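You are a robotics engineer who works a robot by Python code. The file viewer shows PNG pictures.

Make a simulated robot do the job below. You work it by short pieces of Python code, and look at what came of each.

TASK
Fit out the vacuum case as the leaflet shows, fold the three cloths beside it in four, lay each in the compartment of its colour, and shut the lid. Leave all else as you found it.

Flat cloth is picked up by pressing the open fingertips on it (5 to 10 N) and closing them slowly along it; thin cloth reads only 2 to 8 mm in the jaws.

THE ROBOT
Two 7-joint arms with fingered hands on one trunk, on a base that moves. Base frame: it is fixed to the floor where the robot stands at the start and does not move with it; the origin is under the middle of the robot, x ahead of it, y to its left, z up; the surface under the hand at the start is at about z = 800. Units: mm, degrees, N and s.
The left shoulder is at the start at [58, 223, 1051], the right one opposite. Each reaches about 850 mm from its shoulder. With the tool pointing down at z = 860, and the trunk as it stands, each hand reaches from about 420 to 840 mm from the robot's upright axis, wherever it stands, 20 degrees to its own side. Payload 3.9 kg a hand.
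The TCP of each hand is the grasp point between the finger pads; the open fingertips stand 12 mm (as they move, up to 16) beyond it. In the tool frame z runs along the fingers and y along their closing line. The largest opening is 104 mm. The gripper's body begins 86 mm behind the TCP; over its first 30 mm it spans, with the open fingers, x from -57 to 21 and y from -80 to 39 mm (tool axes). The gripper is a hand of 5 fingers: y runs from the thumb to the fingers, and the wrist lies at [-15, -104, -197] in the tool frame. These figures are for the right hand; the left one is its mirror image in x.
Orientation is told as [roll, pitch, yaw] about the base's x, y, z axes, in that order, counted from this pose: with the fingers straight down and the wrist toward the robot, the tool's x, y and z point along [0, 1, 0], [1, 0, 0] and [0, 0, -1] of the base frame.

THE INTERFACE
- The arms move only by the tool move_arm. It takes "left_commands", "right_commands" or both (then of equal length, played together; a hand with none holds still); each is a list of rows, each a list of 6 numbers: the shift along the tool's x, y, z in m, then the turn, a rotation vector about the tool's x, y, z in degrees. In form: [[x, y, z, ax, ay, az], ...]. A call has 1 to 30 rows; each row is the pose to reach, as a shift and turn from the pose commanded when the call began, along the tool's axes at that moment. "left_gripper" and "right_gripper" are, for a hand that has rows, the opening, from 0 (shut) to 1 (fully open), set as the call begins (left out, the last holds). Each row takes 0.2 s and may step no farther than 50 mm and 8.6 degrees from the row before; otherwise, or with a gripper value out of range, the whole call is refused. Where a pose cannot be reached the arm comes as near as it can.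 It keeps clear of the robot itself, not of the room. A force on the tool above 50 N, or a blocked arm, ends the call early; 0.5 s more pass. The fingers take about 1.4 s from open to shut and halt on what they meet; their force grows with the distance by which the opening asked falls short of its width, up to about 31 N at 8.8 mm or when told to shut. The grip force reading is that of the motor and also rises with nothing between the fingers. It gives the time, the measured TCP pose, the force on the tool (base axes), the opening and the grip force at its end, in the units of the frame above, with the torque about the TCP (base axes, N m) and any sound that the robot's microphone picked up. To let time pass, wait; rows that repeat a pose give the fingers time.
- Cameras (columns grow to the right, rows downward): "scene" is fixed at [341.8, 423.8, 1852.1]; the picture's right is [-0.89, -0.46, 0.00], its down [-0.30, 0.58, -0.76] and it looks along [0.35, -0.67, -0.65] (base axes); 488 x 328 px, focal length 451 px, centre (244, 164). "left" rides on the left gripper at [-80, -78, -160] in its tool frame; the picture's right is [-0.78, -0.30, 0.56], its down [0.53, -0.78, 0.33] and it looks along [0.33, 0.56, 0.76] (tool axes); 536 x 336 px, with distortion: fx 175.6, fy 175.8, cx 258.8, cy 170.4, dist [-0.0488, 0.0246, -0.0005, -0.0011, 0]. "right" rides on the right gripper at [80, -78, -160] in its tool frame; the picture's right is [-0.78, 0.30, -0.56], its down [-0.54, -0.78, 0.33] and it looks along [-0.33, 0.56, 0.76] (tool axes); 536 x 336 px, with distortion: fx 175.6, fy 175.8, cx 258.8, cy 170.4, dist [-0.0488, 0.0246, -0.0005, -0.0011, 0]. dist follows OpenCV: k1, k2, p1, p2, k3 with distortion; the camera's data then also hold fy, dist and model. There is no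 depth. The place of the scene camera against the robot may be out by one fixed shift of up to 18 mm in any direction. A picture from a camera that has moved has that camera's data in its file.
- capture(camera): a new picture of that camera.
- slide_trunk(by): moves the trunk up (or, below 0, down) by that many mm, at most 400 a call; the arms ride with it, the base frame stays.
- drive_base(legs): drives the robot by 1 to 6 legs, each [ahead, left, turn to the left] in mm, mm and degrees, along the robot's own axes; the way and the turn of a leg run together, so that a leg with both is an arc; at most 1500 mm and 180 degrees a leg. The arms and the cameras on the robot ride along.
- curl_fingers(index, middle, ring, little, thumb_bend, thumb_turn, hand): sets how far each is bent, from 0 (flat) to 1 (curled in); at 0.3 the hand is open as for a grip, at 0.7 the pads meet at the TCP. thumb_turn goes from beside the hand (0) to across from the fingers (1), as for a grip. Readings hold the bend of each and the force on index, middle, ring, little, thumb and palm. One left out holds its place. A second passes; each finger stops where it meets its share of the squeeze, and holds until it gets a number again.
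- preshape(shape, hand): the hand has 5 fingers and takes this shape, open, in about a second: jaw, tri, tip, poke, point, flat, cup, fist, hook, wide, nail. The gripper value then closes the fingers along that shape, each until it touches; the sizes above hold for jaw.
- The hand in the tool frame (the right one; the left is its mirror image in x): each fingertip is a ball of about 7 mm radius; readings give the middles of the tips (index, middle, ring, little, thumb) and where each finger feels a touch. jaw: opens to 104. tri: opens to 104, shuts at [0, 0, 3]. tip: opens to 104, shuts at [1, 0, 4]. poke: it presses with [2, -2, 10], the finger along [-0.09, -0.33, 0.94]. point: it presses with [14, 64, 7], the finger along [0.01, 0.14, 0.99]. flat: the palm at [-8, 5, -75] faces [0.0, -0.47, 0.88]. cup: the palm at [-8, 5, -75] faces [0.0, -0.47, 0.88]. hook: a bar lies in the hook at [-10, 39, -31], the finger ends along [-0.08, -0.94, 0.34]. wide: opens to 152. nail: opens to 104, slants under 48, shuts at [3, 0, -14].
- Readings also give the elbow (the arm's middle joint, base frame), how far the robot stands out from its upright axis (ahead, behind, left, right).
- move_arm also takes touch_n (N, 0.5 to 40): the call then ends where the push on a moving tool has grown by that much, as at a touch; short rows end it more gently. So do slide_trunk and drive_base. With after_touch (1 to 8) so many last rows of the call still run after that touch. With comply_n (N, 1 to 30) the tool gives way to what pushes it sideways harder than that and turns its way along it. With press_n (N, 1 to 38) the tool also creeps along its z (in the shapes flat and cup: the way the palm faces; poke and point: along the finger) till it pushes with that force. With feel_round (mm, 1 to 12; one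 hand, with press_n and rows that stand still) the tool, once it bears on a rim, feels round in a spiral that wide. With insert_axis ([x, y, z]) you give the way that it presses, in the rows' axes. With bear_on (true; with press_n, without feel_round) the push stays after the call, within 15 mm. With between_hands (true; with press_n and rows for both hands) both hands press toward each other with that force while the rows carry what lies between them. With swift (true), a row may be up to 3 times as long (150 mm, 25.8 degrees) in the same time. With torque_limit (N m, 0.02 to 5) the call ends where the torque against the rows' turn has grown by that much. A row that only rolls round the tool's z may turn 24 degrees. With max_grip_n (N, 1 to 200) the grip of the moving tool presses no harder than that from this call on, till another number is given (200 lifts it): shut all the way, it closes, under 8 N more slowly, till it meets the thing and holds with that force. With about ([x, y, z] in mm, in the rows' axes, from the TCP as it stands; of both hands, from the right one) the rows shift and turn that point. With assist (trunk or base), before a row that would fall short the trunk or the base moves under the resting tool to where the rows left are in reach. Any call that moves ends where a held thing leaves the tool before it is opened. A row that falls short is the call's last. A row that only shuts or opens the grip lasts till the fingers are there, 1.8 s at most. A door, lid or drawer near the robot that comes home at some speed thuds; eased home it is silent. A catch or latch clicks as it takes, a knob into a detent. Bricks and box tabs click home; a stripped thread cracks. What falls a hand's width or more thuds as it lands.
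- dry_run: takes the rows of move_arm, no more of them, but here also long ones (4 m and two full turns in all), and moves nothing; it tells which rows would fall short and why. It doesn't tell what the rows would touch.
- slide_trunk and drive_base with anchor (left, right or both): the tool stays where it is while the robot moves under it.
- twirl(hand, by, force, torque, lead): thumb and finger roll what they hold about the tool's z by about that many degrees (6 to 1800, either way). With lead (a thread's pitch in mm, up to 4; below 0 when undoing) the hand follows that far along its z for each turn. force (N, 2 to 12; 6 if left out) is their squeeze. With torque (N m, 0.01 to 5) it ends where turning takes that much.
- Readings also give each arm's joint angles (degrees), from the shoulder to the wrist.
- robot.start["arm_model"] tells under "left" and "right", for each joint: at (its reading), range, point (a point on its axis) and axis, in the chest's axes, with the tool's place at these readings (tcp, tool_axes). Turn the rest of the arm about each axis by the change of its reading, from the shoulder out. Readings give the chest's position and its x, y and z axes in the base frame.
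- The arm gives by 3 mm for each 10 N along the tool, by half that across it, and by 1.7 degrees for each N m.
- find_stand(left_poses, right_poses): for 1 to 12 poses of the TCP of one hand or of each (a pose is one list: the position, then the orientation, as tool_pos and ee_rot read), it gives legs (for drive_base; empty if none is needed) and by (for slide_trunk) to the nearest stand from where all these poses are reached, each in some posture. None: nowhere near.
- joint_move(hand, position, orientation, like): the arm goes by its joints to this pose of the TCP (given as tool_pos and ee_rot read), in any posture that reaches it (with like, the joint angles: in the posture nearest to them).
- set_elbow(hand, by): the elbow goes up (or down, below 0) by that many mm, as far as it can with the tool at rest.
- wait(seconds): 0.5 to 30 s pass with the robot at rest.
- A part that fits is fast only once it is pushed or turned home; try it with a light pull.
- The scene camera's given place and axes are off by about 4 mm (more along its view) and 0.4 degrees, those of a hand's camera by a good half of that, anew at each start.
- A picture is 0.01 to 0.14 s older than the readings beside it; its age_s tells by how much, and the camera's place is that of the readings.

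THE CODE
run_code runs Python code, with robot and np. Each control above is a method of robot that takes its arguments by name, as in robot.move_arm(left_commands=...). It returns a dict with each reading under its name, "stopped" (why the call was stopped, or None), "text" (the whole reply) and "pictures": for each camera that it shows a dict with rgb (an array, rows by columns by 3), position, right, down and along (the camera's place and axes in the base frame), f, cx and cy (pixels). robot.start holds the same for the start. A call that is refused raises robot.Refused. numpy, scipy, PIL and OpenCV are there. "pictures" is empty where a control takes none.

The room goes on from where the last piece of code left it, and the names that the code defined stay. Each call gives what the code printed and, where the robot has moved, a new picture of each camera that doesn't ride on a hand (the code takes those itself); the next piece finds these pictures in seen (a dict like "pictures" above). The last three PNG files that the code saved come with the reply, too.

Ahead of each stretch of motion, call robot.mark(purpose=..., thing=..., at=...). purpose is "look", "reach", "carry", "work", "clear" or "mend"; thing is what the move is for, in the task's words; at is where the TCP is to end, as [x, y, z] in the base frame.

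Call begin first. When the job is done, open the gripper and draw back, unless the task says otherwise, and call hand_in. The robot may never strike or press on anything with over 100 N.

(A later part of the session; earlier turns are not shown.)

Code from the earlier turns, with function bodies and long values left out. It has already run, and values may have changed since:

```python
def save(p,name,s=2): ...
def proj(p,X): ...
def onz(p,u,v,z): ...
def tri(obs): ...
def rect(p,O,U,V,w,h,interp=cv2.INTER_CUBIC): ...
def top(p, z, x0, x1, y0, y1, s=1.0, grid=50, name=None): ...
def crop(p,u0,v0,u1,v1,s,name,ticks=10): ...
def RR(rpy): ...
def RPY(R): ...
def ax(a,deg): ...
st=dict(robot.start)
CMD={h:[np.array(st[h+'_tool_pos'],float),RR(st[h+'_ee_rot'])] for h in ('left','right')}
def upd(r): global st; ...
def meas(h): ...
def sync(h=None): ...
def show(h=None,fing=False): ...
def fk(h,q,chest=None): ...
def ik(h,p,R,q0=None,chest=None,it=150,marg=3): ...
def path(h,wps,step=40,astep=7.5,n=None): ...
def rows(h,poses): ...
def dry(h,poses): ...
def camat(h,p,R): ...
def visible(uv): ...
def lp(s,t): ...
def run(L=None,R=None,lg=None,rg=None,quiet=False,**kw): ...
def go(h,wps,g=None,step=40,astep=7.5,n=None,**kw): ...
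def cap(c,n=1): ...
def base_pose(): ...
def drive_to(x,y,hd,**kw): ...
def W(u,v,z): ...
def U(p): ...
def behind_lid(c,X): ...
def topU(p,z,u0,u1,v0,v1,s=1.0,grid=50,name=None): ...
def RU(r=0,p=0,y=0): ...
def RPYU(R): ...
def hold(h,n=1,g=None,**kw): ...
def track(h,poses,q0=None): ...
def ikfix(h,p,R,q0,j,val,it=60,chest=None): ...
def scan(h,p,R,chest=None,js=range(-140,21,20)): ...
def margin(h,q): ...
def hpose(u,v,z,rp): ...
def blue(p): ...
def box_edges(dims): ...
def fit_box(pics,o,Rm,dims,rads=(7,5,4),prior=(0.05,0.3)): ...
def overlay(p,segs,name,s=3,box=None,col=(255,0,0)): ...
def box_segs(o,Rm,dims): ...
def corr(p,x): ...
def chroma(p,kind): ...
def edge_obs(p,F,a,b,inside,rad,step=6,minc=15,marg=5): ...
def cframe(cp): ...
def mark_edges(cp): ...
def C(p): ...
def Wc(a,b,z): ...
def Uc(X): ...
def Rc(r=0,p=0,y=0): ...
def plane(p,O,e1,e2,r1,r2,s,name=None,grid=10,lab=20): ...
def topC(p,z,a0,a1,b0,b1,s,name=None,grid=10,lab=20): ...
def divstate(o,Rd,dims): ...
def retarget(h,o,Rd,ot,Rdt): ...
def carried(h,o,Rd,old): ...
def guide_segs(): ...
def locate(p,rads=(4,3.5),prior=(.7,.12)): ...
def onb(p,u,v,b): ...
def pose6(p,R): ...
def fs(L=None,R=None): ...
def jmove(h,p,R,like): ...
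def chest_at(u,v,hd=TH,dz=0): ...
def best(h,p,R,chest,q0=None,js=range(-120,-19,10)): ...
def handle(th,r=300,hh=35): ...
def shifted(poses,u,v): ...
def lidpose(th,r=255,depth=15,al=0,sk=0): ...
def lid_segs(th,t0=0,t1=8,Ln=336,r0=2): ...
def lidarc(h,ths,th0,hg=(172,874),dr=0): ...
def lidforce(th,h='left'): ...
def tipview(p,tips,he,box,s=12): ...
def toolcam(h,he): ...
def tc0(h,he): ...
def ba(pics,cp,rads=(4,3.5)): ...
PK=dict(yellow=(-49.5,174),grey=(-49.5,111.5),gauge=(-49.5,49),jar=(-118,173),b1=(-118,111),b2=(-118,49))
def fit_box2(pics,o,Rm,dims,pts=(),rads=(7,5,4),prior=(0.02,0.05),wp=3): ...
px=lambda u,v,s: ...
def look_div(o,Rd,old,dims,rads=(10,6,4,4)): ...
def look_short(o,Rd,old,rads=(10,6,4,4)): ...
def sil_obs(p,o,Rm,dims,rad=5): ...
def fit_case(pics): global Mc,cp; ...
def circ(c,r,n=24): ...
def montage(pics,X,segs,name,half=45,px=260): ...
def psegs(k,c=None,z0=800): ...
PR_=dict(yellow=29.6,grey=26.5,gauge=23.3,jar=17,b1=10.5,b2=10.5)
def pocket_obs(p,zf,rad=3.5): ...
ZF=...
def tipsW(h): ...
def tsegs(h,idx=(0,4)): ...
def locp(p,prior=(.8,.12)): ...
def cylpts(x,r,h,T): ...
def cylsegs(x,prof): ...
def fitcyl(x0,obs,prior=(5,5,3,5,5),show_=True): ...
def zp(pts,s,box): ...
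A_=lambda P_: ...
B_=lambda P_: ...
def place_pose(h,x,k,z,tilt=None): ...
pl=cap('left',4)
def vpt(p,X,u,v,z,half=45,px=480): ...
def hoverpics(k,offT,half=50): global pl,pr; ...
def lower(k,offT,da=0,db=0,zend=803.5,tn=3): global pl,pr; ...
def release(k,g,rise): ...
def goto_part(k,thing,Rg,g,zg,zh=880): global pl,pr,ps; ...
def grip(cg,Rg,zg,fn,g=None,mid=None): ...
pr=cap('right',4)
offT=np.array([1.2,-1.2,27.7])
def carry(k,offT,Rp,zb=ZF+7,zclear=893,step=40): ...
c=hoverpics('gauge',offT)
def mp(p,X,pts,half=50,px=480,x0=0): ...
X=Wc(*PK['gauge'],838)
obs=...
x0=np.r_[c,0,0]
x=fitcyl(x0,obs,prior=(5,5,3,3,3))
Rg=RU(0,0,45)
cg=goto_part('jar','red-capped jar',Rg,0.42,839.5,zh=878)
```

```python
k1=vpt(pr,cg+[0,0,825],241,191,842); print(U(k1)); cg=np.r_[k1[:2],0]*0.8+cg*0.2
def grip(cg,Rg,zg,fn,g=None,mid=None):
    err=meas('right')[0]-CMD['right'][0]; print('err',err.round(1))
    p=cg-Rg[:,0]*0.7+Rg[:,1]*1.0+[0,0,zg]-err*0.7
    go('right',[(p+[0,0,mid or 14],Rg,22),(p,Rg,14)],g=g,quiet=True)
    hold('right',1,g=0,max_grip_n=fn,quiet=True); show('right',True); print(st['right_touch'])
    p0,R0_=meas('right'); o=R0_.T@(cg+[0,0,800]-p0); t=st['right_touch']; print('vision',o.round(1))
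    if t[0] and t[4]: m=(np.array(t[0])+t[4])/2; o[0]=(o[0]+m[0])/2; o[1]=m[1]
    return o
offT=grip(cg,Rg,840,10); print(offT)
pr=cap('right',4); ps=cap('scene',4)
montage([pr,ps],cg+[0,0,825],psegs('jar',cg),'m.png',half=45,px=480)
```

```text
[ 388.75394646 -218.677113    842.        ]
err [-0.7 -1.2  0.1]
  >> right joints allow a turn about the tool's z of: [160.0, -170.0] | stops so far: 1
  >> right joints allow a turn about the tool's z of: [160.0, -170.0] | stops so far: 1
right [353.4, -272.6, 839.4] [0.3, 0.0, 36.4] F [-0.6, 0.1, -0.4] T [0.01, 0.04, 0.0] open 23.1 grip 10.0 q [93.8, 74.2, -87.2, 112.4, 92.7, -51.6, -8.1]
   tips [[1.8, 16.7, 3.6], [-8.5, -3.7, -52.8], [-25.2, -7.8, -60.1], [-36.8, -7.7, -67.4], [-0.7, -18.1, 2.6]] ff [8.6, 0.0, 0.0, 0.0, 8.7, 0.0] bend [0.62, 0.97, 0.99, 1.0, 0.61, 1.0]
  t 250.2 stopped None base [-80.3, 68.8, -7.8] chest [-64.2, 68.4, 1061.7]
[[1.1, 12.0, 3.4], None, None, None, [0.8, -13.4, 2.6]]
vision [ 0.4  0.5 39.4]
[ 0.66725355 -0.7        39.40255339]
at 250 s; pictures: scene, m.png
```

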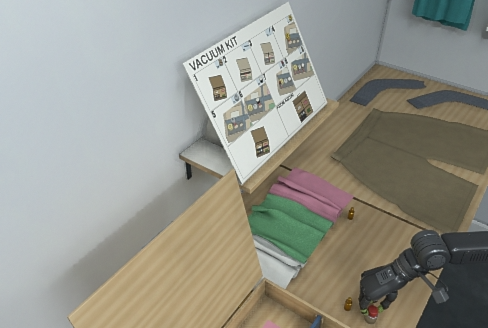

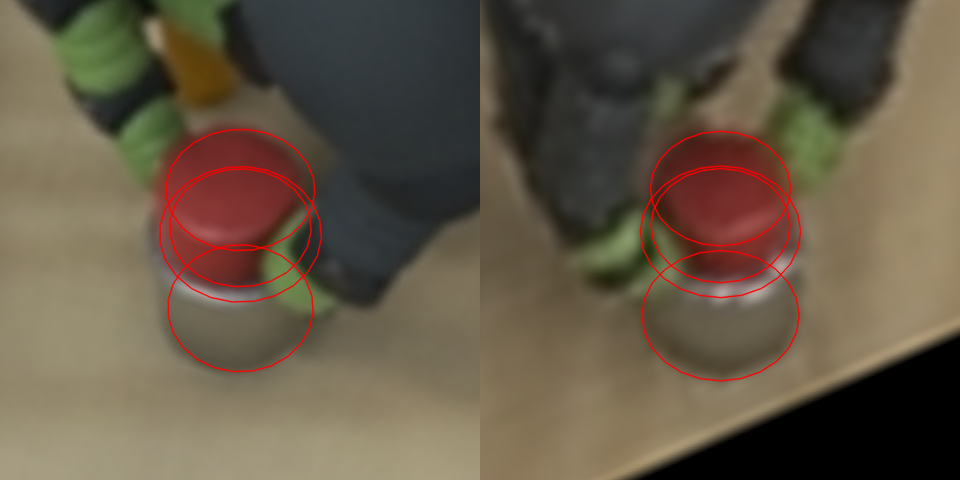

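```python
robot.mark(purpose='carry',thing='red-capped jar',at=Wc(*PK['jar'],847).round(1).tolist())
carry('jar',offT,RU(0,0,55))
c=hoverpics('jar',offT,half=40); save(pr,'r.png',2)
```

```text
19 every row is in reach

  >> right joints allow a turn about the tool's z of: [70.0, -80.0] | stops so far: 1
right [399.3, 215.2, 868.2] [0.1, -0.2, 46.4] F [0.2, -0.1, -0.1] T [0.01, 0.0, -0.03] open 22.4 grip 10.1 q [103.7, -2.7, -93.2, 86.7, 70.5, -57.2, 42.7]
   tips [[0.5, 16.4, 3.7], [-8.4, -1.8, -58.9], [-25.1, -3.3, -65.3], [-36.9, -5.8, -71.1], [0.2, -18.0, 3.1]] ff [8.7, 0.0, 0.0, 0.0, 8.7, 0.0] bend [0.62, 1.0, 1.0, 1.0, 0.61, 1.0]
  t 254.5 stopped None base [-80.3, 68.8, -7.8] chest [-62.5, 70.5, 1062.8]
[[0.0, 13.2, 4.3], None, None, None, [0.2, -12.5, 2.4]]
few pockets 2
locate left 111 [-0.14 -0.    0.16 -0.   -0.01 -0.11]
bottom [-119.1  171.4  828.8] [-118.5  171. ]
at 255 s; pictures: scene, m.png, m0.png, r.png
```

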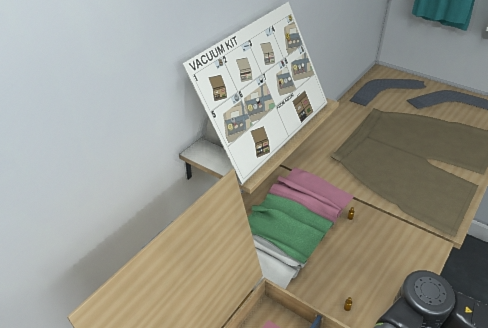

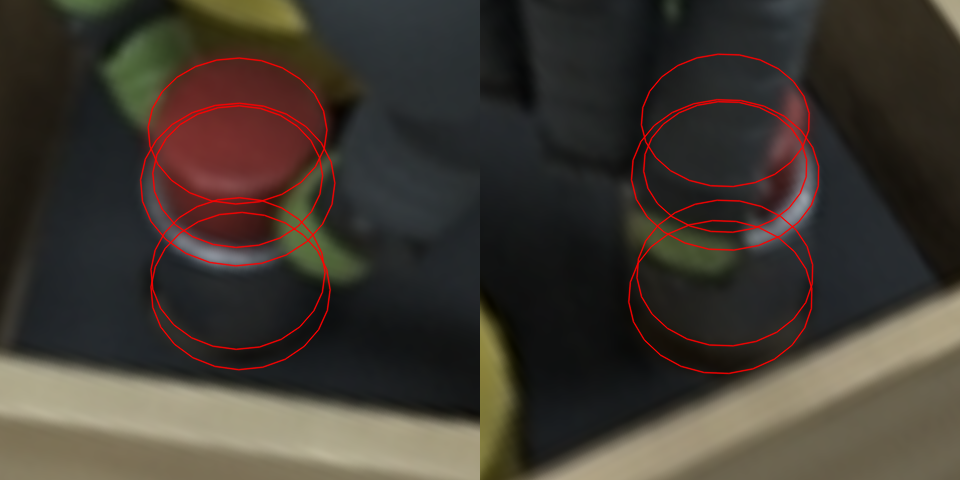

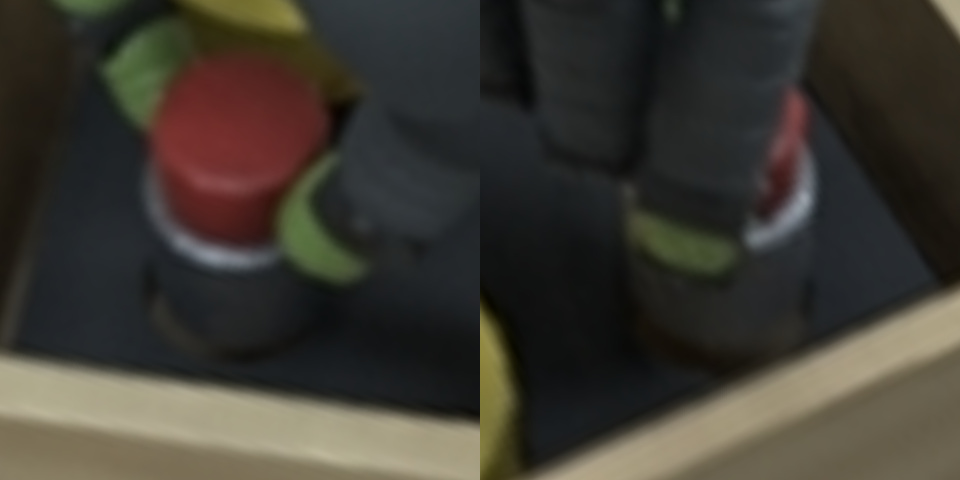

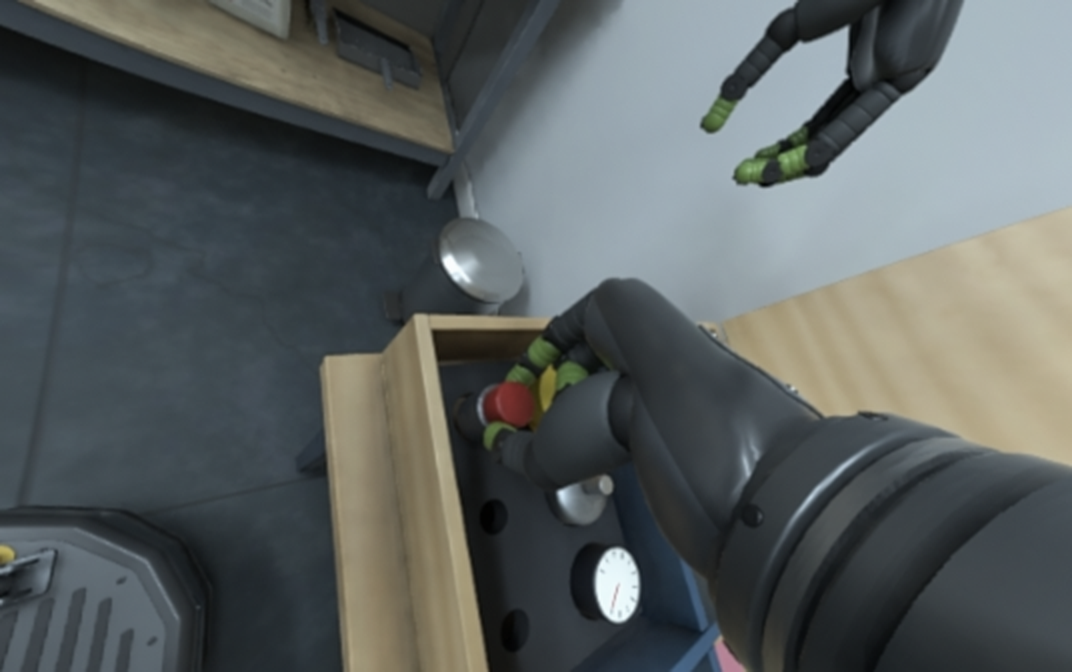

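```python
def bright(p,g=2.2):
    q=dict(p); q['rgb']=np.clip(255*(p['rgb']/255.*g)**0.8,0,255).astype(np.uint8); return q
pr=cap('right',12); pl=cap('left',12); locate(pl)
pr['dx']=np.array([-2,1.2,1.8,-.15,-.05,-.25])
X=Wc(*PK['jar'],838)
sg=sum([circ(Wc(*PK[k],ZF),PR_[k]) for k in PK],[])
overlay(C(bright(pr)),sg,'a.png',7,(210,180,320,336))
montage([bright(pr),bright(pl)],X,circ(Wc(*PK['jar'],ZF),PR_['jar']),'m.png',half=40,px=480)
montage([bright(pr),bright(pl)],X,[],'m0.png',half=40,px=480)
```

```text
locate left 111 [-0.15  0.05  0.14  0.   -0.01 -0.11]
at 255 s; pictures: a.png, m.png, m0.png
```

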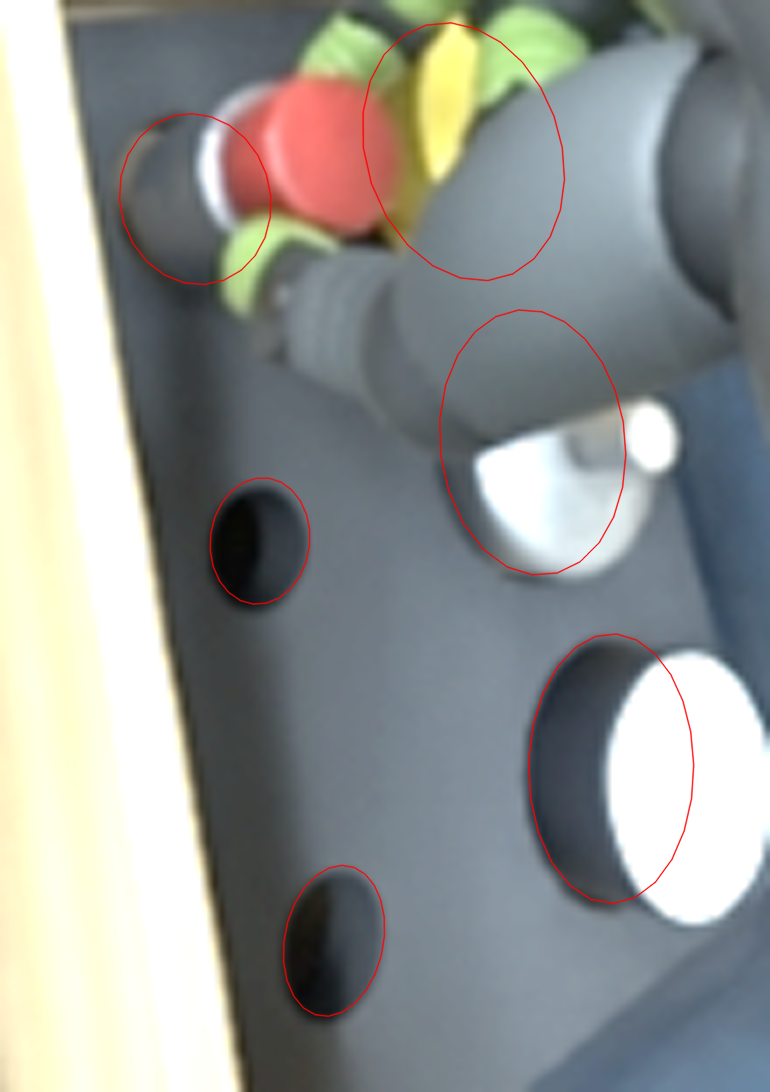

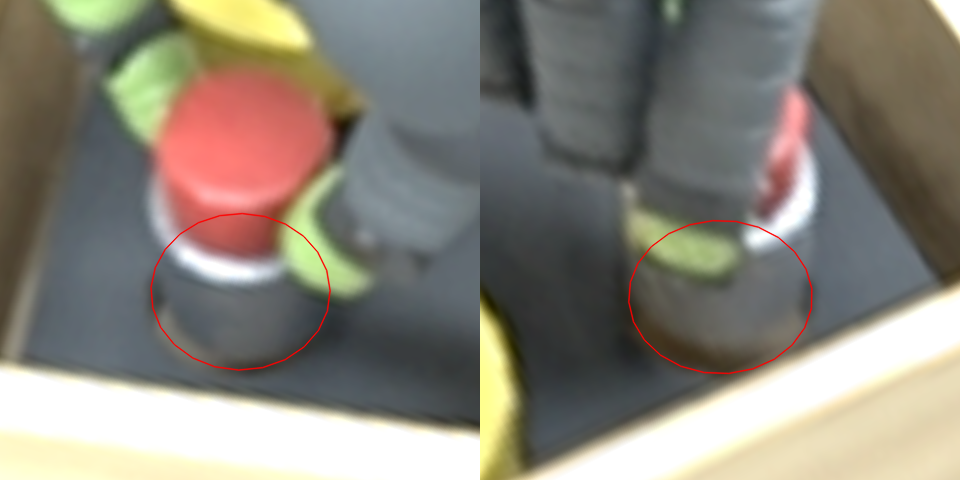

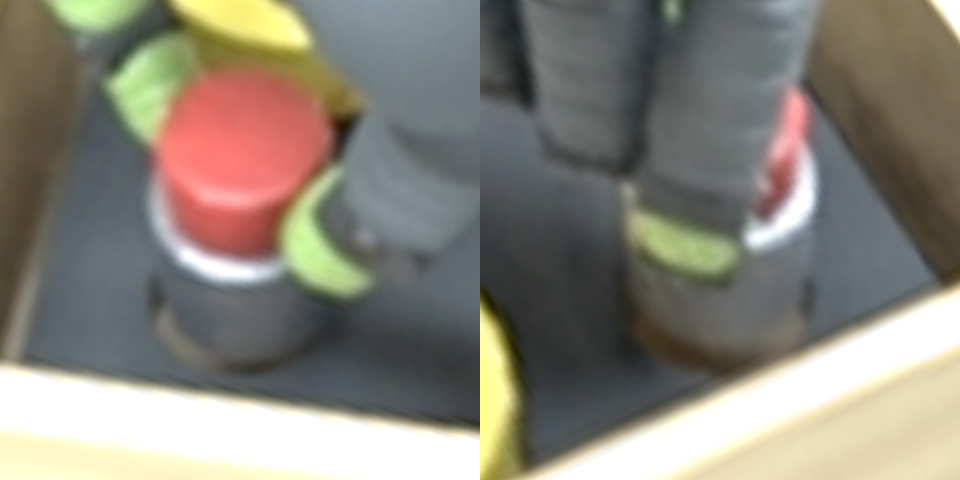

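```python
def lower(k,offT,da=0,db=0,zend=804.5,tn=3,half=40):
    p0,R0_=CMD['right']; pm,Rm=meas('right'); zb=(pm+Rm@offT)[2]
    d=Wc(da,db,0)-Wc(0,0,0); d[2]=0
    go('right',[(p0+d-[0,0,2],None,5),(p0+d-[0,0,zb-zend],None,5)],touch_n=tn,quiet=True); show('right',True)
    pm,Rm=meas('right'); print('bottom z',(pm+Rm@offT)[2])
    global pr,pl
    pr=cap('right',6); pl=cap('left',6); pr['dx']=np.array([-1.7,.9,1.6,-.12,-.03,-.2]); locate(pl)
    c=Wc(*PK[k],807.5); montage([bright(pr,1.6),bright(pl,1.6)],Wc(*PK[k],830),psegs(k,c,807.5)[-24:]+circ(Wc(*PK[k],ZF),PR_[k]),'m.png',half=half,px=480)
lower('jar',offT,1.2,1.2)
```

```text
>> right joints allow a turn about the tool's z of: [70.0, -80.0] | stops so far: 1 | stopped in row 6 (right hand): the force on the tool changed by as much as was asked; the commanded pose now lies on the row's line, as far along as the tool got
right [400.7, 216.9, 846.1] [0.1, -0.1, 46.8] F [0.1, -0.8, 0.9] T [0.02, 0.03, 0.02] open 23.0 grip 10.4 q [98.7, -3.0, -91.6, 85.8, 66.4, -58.4, 40.9]
   tips [[-0.8, 16.7, 2.8], [-8.4, -1.8, -58.9], [-25.1, -3.3, -65.3], [-36.9, -5.8, -71.1], [1.4, -17.7, 1.5]] ff [8.8, 0.1, 0.0, 0.0, 9.0, 0.1] bend [0.62, 1.0, 1.0, 1.0, 0.61, 1.0]
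  t 256.5 stopped stopped in row 6 (right hand): the force on the tool changed by as much as was asked; the commanded pose now lies on the row's line, as far along as the tool got base [-80.3, 68.8, -7.8] chest [-62.8, 70.4, 1062.8]
bottom z 806.6975094861253
locate left 109 [-0.05 -0.07  0.27 -0.01 -0.02 -0.11]
at 257 s; pictures: scene, m.png
```

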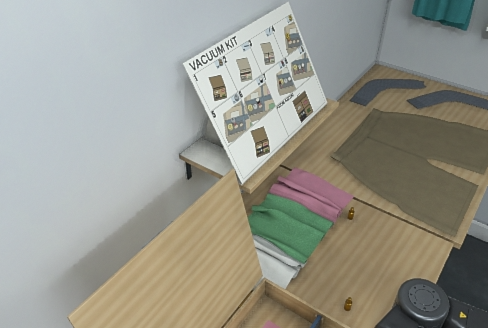

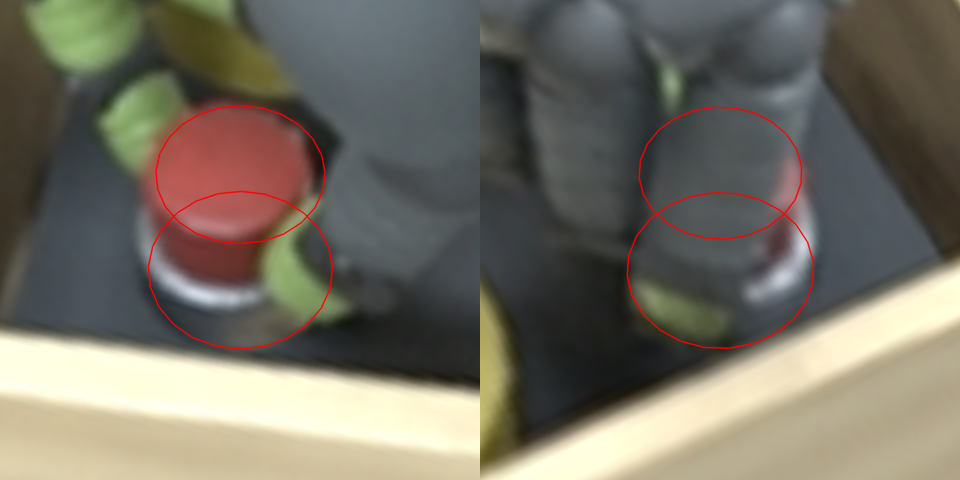

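```python
release('red-capped jar',0.31,55)
Rg=RU(0,0,45)
cg=goto_part('b1','amber bottle',Rg,0.27,840.5,zh=872)
montage([pr,ps],cg+[0,0,825],psegs('b1',cg),'m.png',half=30,px=480);montage([pr,ps],cg+[0,0,825],[],'m0.png',half=30,px=480);
```

```text
>> right joints allow a turn about the tool's z of: [70.0, -80.0] | stops so far: 1
  >> right joints allow a turn about the tool's z of: [70.0, -80.0] | stops so far: 1
right [411.4, -276.7, 873.3] [0.2, 0.0, 36.6] F [-0.6, 0.8, -0.1] T [-0.01, -0.01, 0.01] open 28.0 grip 0.0 q [94.1, 65.0, -81.5, 99.4, 96.1, -57.9, -12.2]
  t 263.3 stopped None base [-80.3, 68.8, -7.8] chest [-64.4, 67.2, 1065.9]
  >> right joints allow a turn about the tool's z of: [180.0, -150.0] | stops so far: 1
at 263 s; pictures: scene, l.png, m.png, m0.png
```

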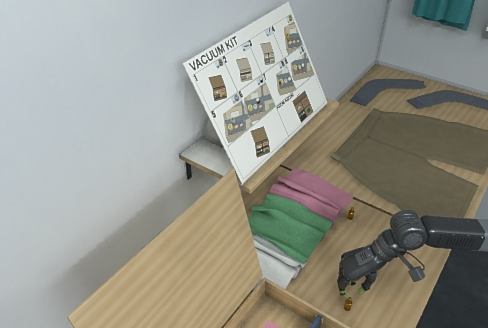

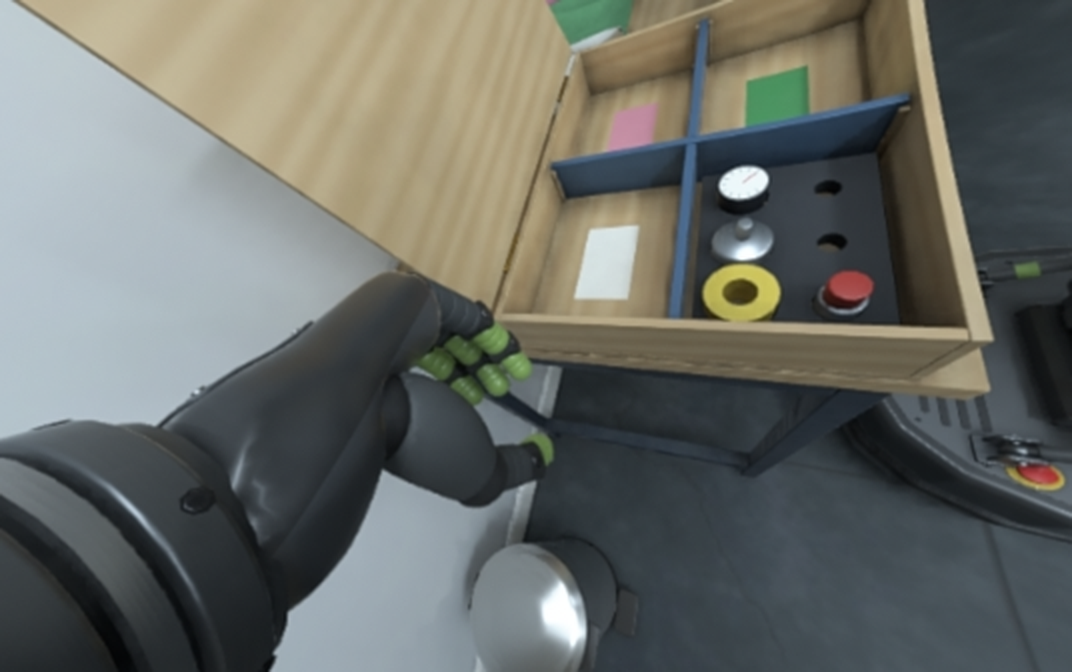

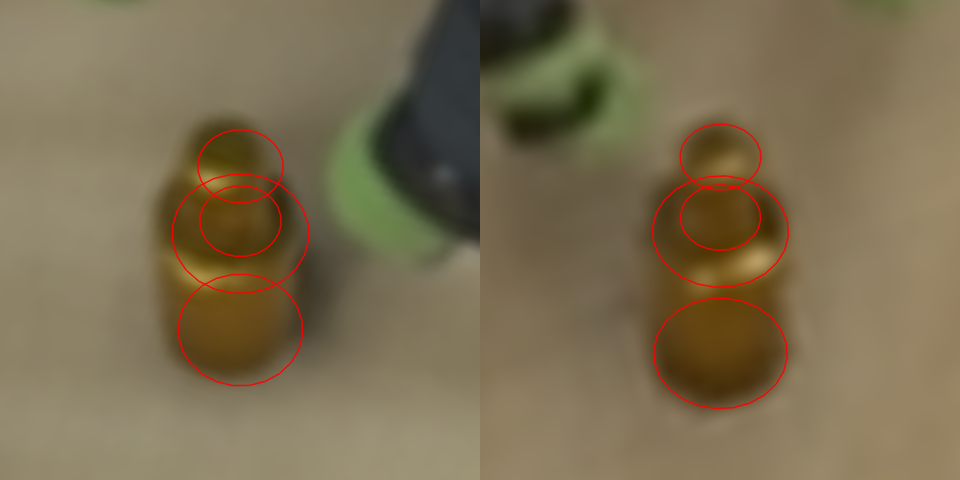

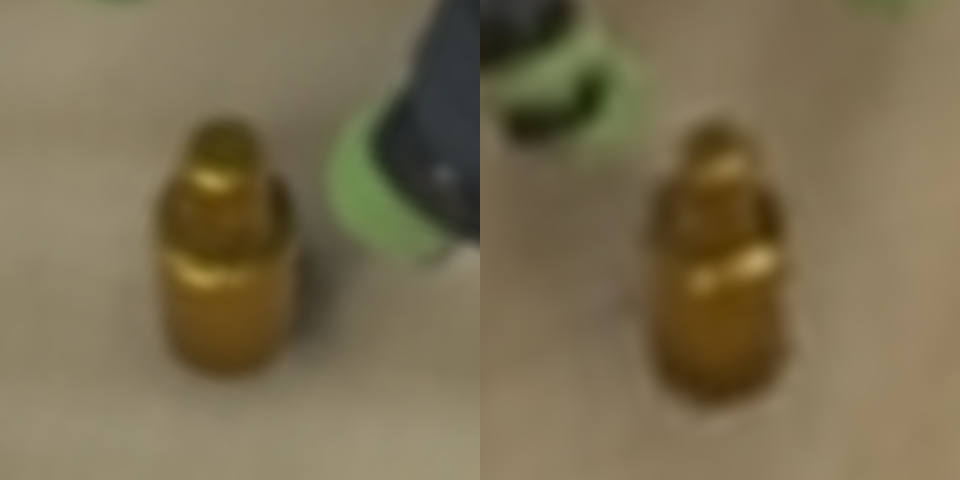

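```python
X=cg+[0,0,825]
k1=vpt(pr,X,224,153,843,half=30); k2=vpt(pr,X,226,322,800,half=30); print(U(k1),U(k2)); cg=(k1+k2)/2; cg[2]=0
offT=grip(cg,Rg,839.5,6.5); print(offT)
robot.mark(purpose='carry',thing='amber bottle',at=Wc(*PK['b1'],847).round(1).tolist())
pr=cap('right',4); ps=cap('scene',4)
montage([pr,ps],cg+[0,0,825],psegs('b1',cg),'m.png',half=35,px=480);
```

```text
[ 450.71157118 -211.12487053  843.        ] [ 450.00864746 -211.08754183  800.        ]
err [-2.6 -1.8  1.3]
  >> right joints allow a turn about the tool's z of: [180.0, -150.0] | stops so far: 1
  >> right joints allow a turn about the tool's z of: [180.0, -150.0] | stops so far: 1
right [417.9, -273.0, 839.0] [0.2, 0.0, 36.6] F [-0.2, 0.1, 1.1] T [0.01, -0.02, -0.03] open 10.3 grip 3.0 q [90.3, 63.9, -82.4, 98.4, 94.0, -53.9, -12.9]
   tips [[0.9, 12.3, 3.4], [-8.0, -3.3, -52.0], [-25.2, -6.9, -60.1], [-36.0, -7.9, -66.1], [-0.3, -10.4, 3.7]] ff [5.0, 0.0, 0.1, 0.0, 4.5, 0.0] bend [0.66, 0.96, 0.98, 0.99, 0.67, 1.0]
  t 265.6 stopped None base [-80.3, 68.8, -7.8] chest [-64.5, 67.2, 1065.9]
[[1.1, 7.7, 5.2], None, None, None, [1.4, -5.0, 4.4]]
vision [ 1.1 -1.9 39. ]
[ 1.15573862  1.35       39.00394287]
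at 266 s; pictures: scene, m.png
```

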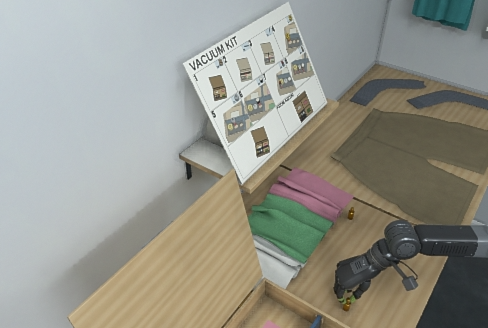

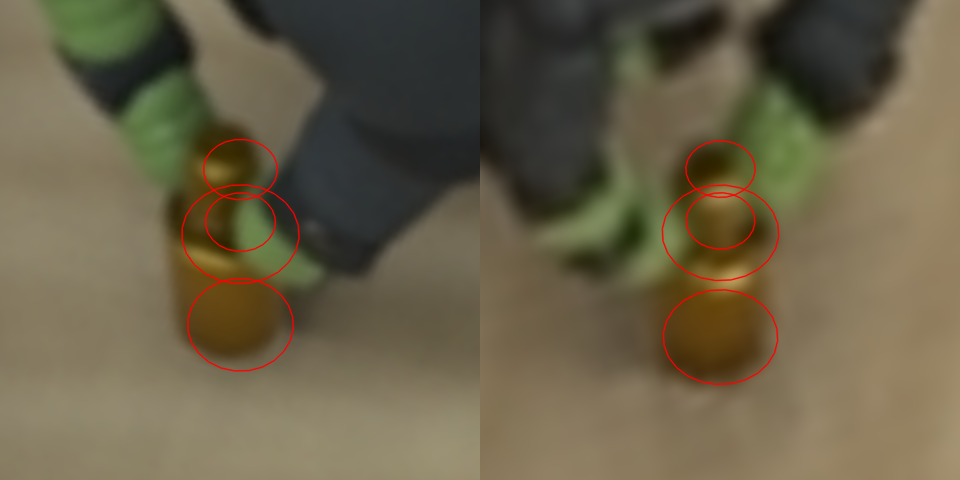

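```python
carry('b1',offT,RU(0,0,58),zb=ZF+6)
def hoverpics2(k,offT,half=30):
    global pr,pl,XH
    pr=cap('right',12); pl=cap('left',12); pr['dx']=np.array([-1.7,.9,1.6,-.12,-.03,-.2]); locate(pl)
    pm,Rm=meas('right'); c=pm+Rm@offT; XH=Wc(*PK[k],838)
    montage([bright(pr),bright(pl)],XH,psegs(k,c,c[2])+circ(Wc(*PK[k],ZF),PR_[k]),'m.png',half=half,px=480)
    montage([bright(pr),bright(pl)],XH,[],'m0.png',half=half,px=480)
    print('bottom',Uc(c).round(1),np.round(PK[k],1)); return c
c=hoverpics2('b1',offT)
```

```text
18 every row is in reach

  >> right joints allow a turn about the tool's z of: [110.0, -110.0] | stops so far: 1
right [391.7, 151.2, 868.0] [-0.1, 0.0, 49.7] F [-0.8, 0.7, -0.7] T [0.02, 0.0, 0.01] open 10.8 grip 3.1 q [100.1, 8.8, -89.6, 97.1, 69.9, -59.2, 36.6]
   tips [[0.9, 12.3, 3.4], [-8.3, -3.6, -53.4], [-24.4, -5.8, -60.5], [-36.7, -7.0, -66.7], [1.4, -10.1, 3.2]] ff [2.3, 0.0, 0.0, 0.1, 2.4, 0.0] bend [0.66, 0.97, 0.99, 1.0, 0.67, 1.0]
  t 270.4 stopped None base [-80.3, 68.8, -7.8] chest [-64.0, 68.6, 1062.3]
[[1.9, 6.5, 3.4], None, None, None, [0.5, -4.8, 4.1]]
locate left 108 [ 0.16 -0.19 -0.18  0.13  0.02 -0.15]
bottom [-117.1  108.7  829. ] [-118.5  110.4]
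at 270 s; pictures: scene, m.png, m0.png
```

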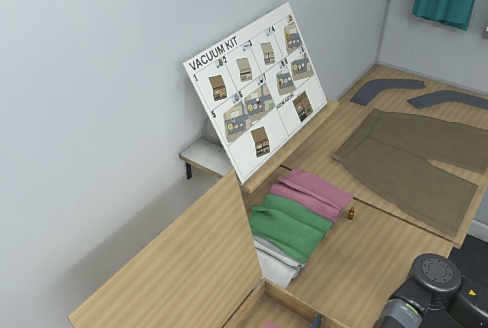

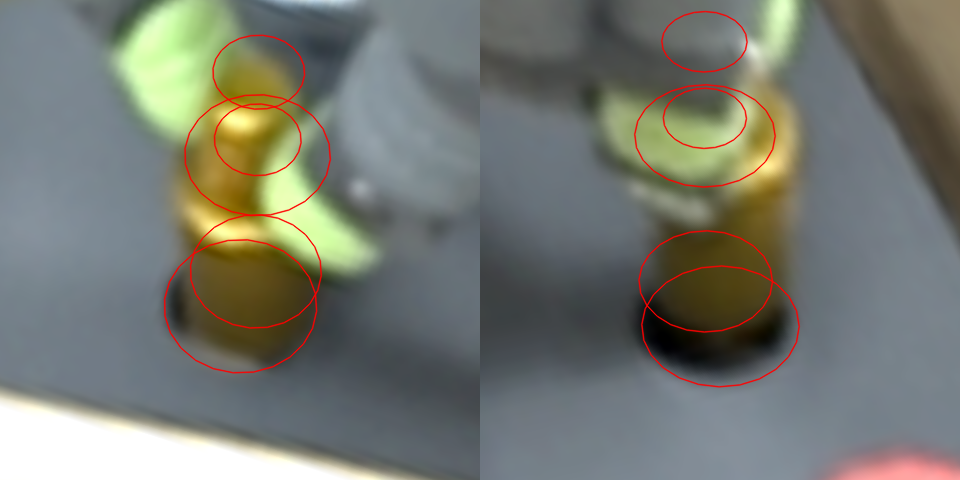

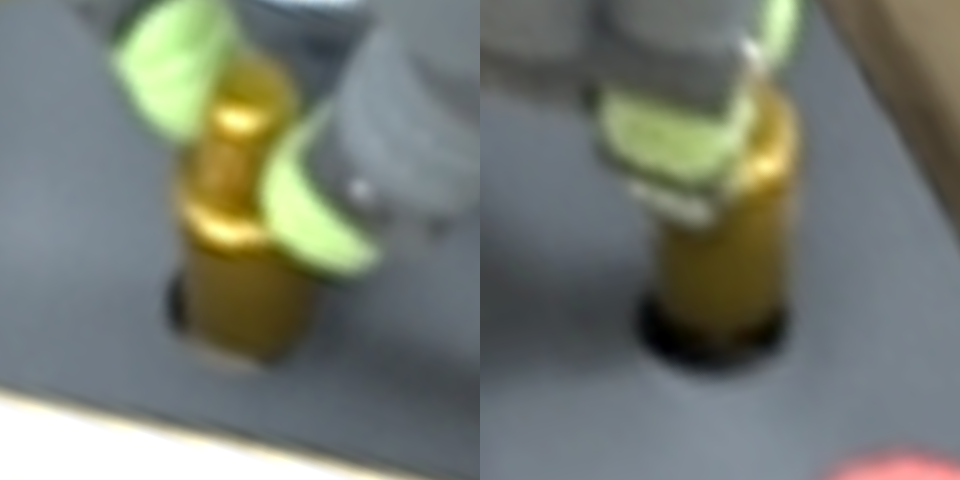

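```python
def lower2(k,da,db,dz,tn=2,half=30):
    p0,R0_=CMD['right']; z0=meas('right')[0][2]
    d=Wc(da,db,0)-Wc(0,0,0); d[2]=0
    go('right',[(p0+d-[0,0,0.5],None,5),(p0+d-[0,0,dz],None,4.5)],touch_n=tn,quiet=True); show('right',True)
    print('went down',z0-meas('right')[0][2])
    global pr,pl
    pr=cap('right',8); pl=cap('left',8); pr['dx']=np.array([-1.7,.9,1.6,-.12,-.03,-.2]); locate(pl)
    c=Wc(*PK[k],807.5); montage([bright(pr,1.8),bright(pl,1.8)],Wc(*PK[k],830),psegs(k,c,807.5)[24:48]+psegs(k,c,807.5)[-24:]+circ(Wc(*PK[k],ZF),PR_[k]),'m.png',half=half,px=480)
lower2('b1',1.8,1.1,20)
```

```text
>> right joints allow a turn about the tool's z of: [110.0, -110.0] | stops so far: 1
right [393.6, 152.2, 847.8] [-0.1, 0.0, 49.7] F [0.3, 0.5, -0.2] T [-0.04, 0.03, 0.01] open 10.9 grip 3.1 q [98.7, 8.6, -91.6, 96.5, 68.1, -57.2, 36.9]
   tips [[0.9, 12.3, 3.4], [-8.3, -3.6, -53.4], [-24.4, -5.8, -60.5], [-36.7, -7.0, -66.7], [1.4, -10.1, 3.2]] ff [2.4, 0.1, 0.0, 0.0, 2.3, 0.0] bend [0.66, 0.97, 0.99, 1.0, 0.67, 1.0]
  t 272.2 stopped None base [-80.3, 68.8, -7.8] chest [-63.9, 68.7, 1062.3]
went down 20.200000000000045
locate left 108 [ 0.13 -0.18 -0.21  0.13  0.03 -0.17]
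at 272 s; pictures: scene, m.png
```

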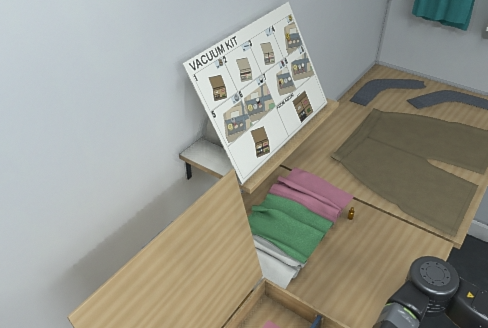

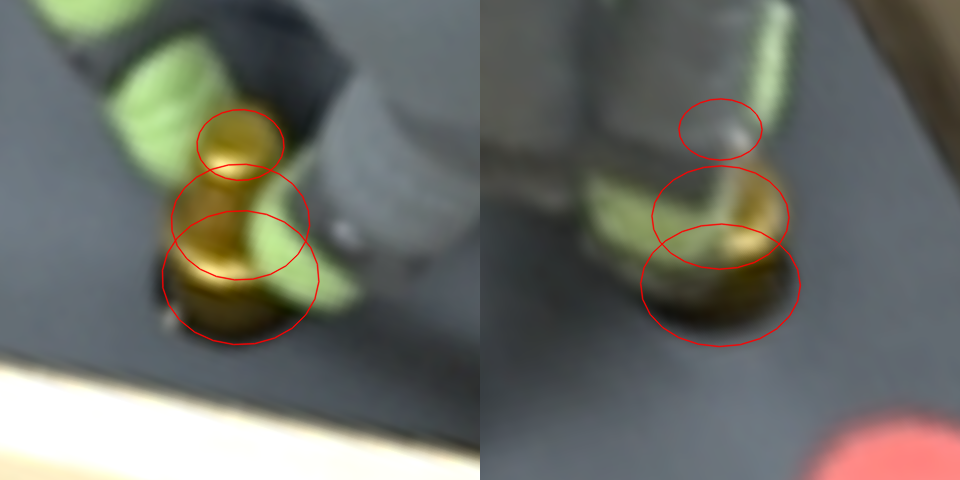

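```python
release('amber bottle',0.2,55)
Rg=RU(0,0,-20)
cg=goto_part('b2','amber bottle',Rg,0.27,839.5,zh=872)
montage([pr,ps],cg+[0,0,825],psegs('b2',cg),'m.png',half=30,px=480); save(pr,'r.png',2)
```

```text
>> right joints allow a turn about the tool's z of: [110.0, -110.0] | stops so far: 1
  >> right joints allow a turn about the tool's z of: [110.0, -110.0] | stops so far: 1
right [503.6, -587.9, 869.0] [0.4, 0.3, -28.2] F [-0.6, -0.3, -0.2] T [-0.04, 0.02, 0.02] open 30.0 grip 0.0 q [99.3, 51.7, -86.4, 40.2, 81.3, -55.9, 10.4]
  t 279.5 stopped None base [-80.3, 68.8, -7.8] chest [-62.2, 65.6, 1062.9]
  >> right joints allow a turn about the tool's z of: [50.0, -20.0] | stops so far: 1
at 280 s; pictures: scene, l.png, m.png, r.png
```

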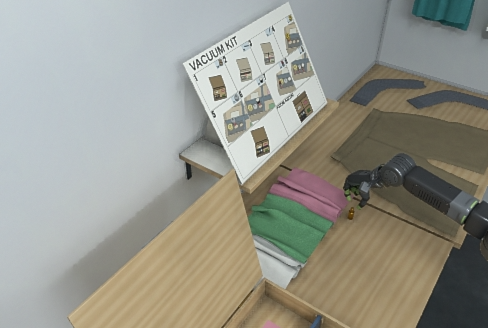

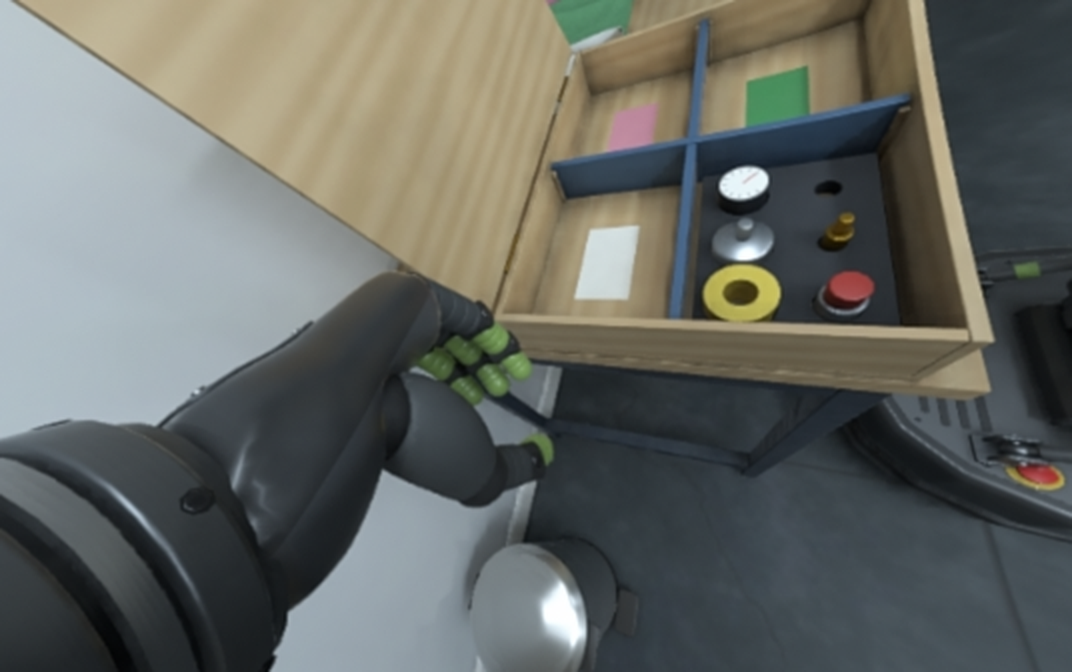

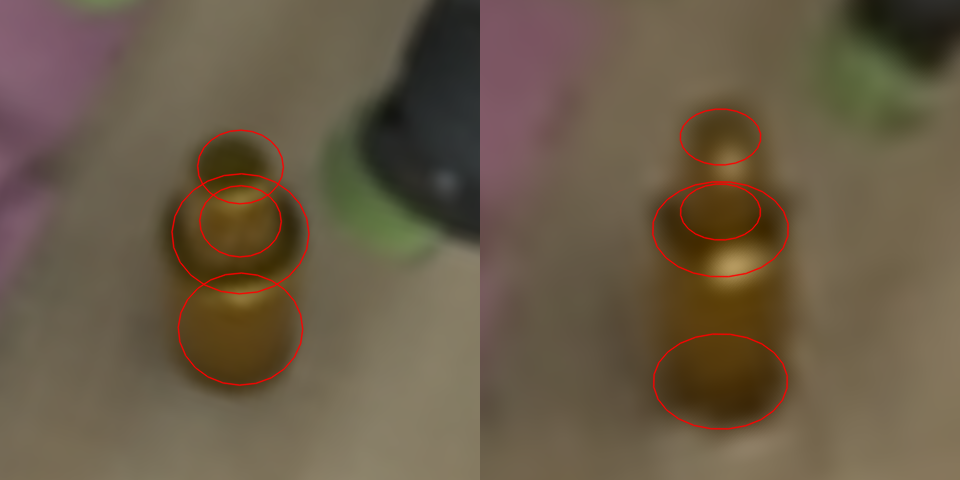

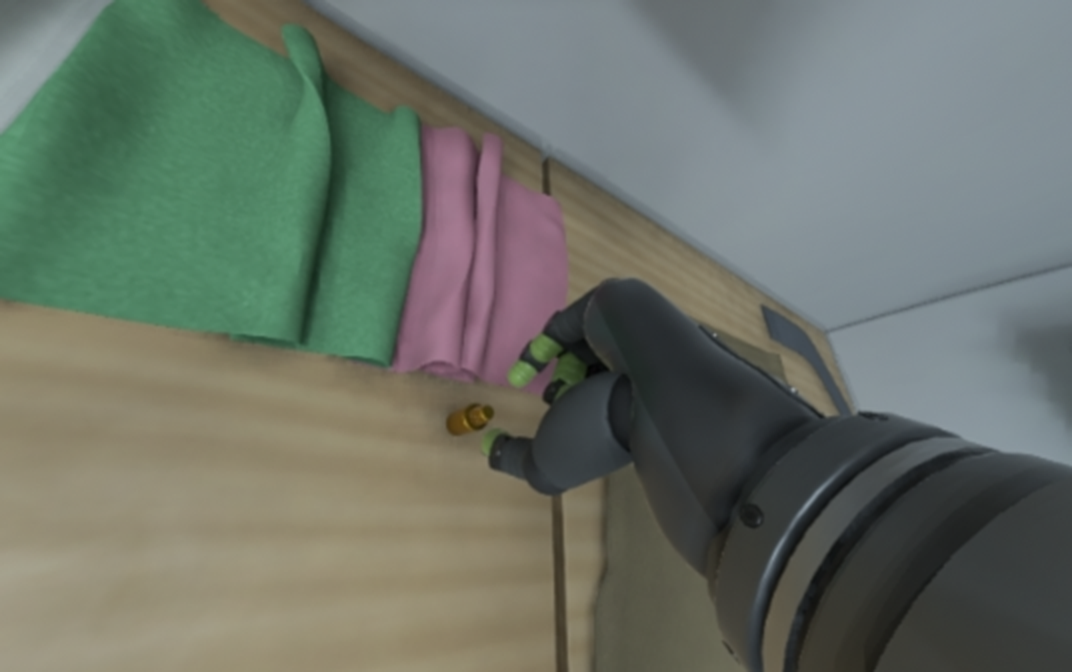

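```python
pcl1=pr
X=cg+[0,0,825]
k1=vpt(pr,X,233,169,843,half=30); k2=vpt(pr,X,236,338,800,half=30); print(U(k1),U(k2)); cg=(k1+k2)/2; cg[2]=0
cg=cg-Rg[:,1]*1.0
offT=grip(cg,Rg,839.5,7.5); print(offT)
robot.mark(purpose='carry',thing='amber bottle',at=Wc(*PK['b2'],847).round(1).tolist())
pr=cap('right',8); ps=cap('scene',4); pcl2=pr
montage([pr,ps],cg+[0,0,825],psegs('b2',cg),'m.png',half=35,px=480); save(pr,'r.png',2)
```

```text
[ 583.5826402  -510.30471893  843.        ] [ 582.8609572  -509.35825992  800.        ]
err [-0.6  1.  -3. ]
  >> right joints allow a turn about the tool's z of: [50.0, -20.0] | stops so far: 1
  >> right joints allow a turn about the tool's z of: [50.0, -20.0] | stops so far: 1
right [504.0, -589.8, 840.2] [0.2, 0.3, -28.4] F [-0.4, -0.6, 0.4] T [-0.01, -0.01, -0.02] open 7.4 grip 3.7 q [95.5, 51.5, -85.6, 39.6, 81.4, -52.8, 10.4]
   tips [[0.8, 9.9, 4.4], [-8.5, -3.0, -51.6], [-24.7, -7.6, -60.0], [-36.4, -6.3, -65.6], [-0.1, -11.0, 2.9]] ff [4.5, 0.1, 0.1, 0.0, 4.2, 0.0] bend [0.67, 0.96, 0.98, 0.99, 0.67, 1.0]
  t 282.4 stopped None base [-80.3, 68.8, -7.8] chest [-62.4, 65.8, 1062.9]
[[1.9, 6.7, 5.0], None, None, None, [1.7, -6.6, 2.7]]
vision [ 1.9 -1.3 40.2]
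[ 1.83520796  0.05       40.21393313]
at 282 s; pictures: scene, m.png, r.png
```

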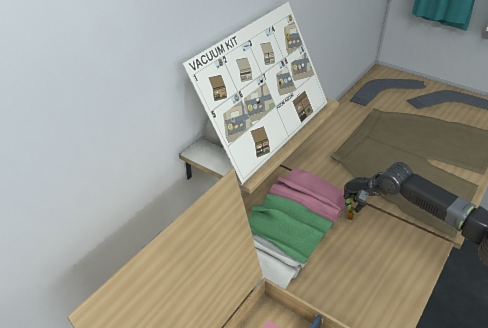

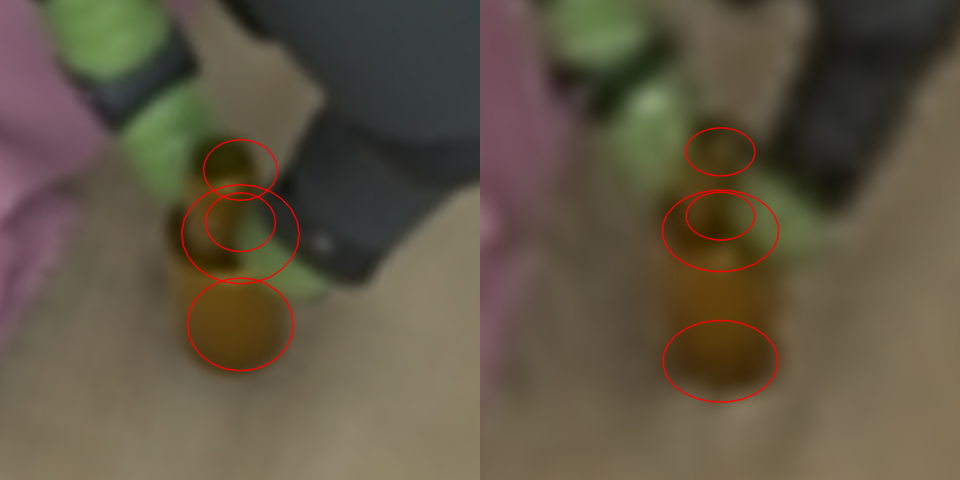

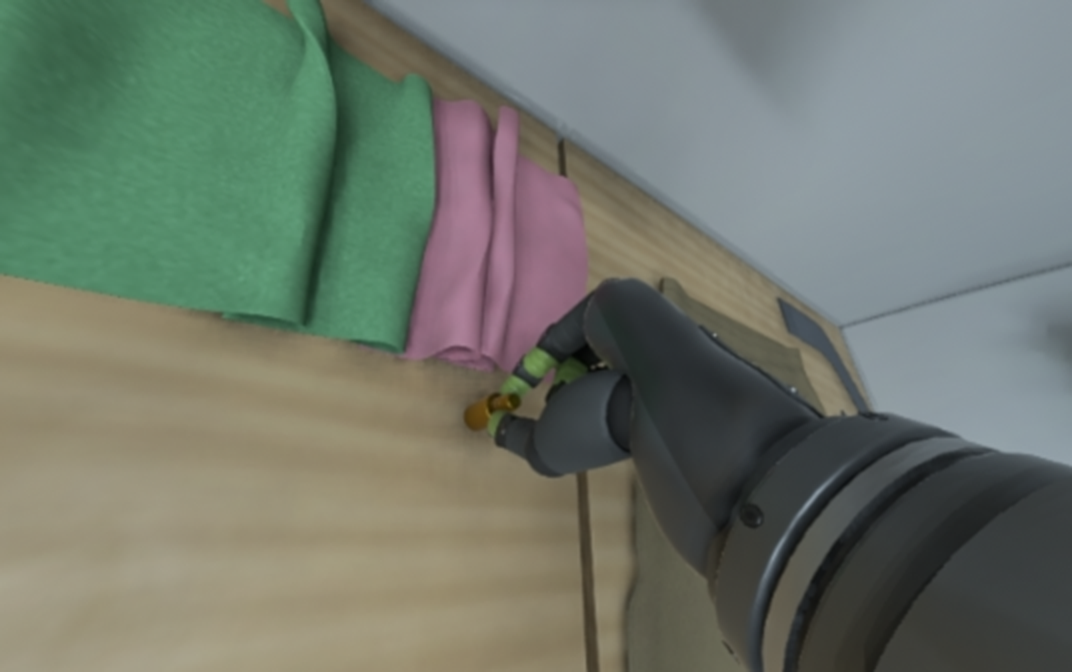

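```python
carry('b2',offT,RU(0,0,48),zb=ZF+7)
c=hoverpics2('b2',offT)
```

```text
24 every row is in reach

  >> right joints allow a turn about the tool's z of: [150.0, -160.0] | stops so far: 1
right [382.6, 89.4, 867.1] [0.2, -0.1, 39.9] F [-0.2, -0.2, -0.6] T [0.03, 0.01, -0.01] open 8.1 grip 3.7 q [101.9, 18.3, -91.2, 107.8, 65.5, -62.0, 48.8]
   tips [[2.0, 9.7, 3.8], [-7.8, -3.6, -54.5], [-25.3, -5.2, -61.0], [-37.6, -7.6, -68.5], [0.7, -11.2, 3.6]] ff [2.8, 0.0, 0.0, 0.1, 2.8, 0.0] bend [0.67, 0.98, 0.99, 1.0, 0.67, 1.0]
  t 288.4 stopped None base [-80.3, 68.8, -7.8] chest [-63.8, 69.3, 1062.4]
[[2.3, 5.3, 3.3], None, None, None, [3.1, -5.7, 2.3]]
locate left 105 [ 0.79  0.6   0.26 -0.11  0.07 -0.13]
bottom [-118.8   45.9  826.9] [-118.4   47.9]
at 288 s; pictures: scene, m.png, m0.png
```

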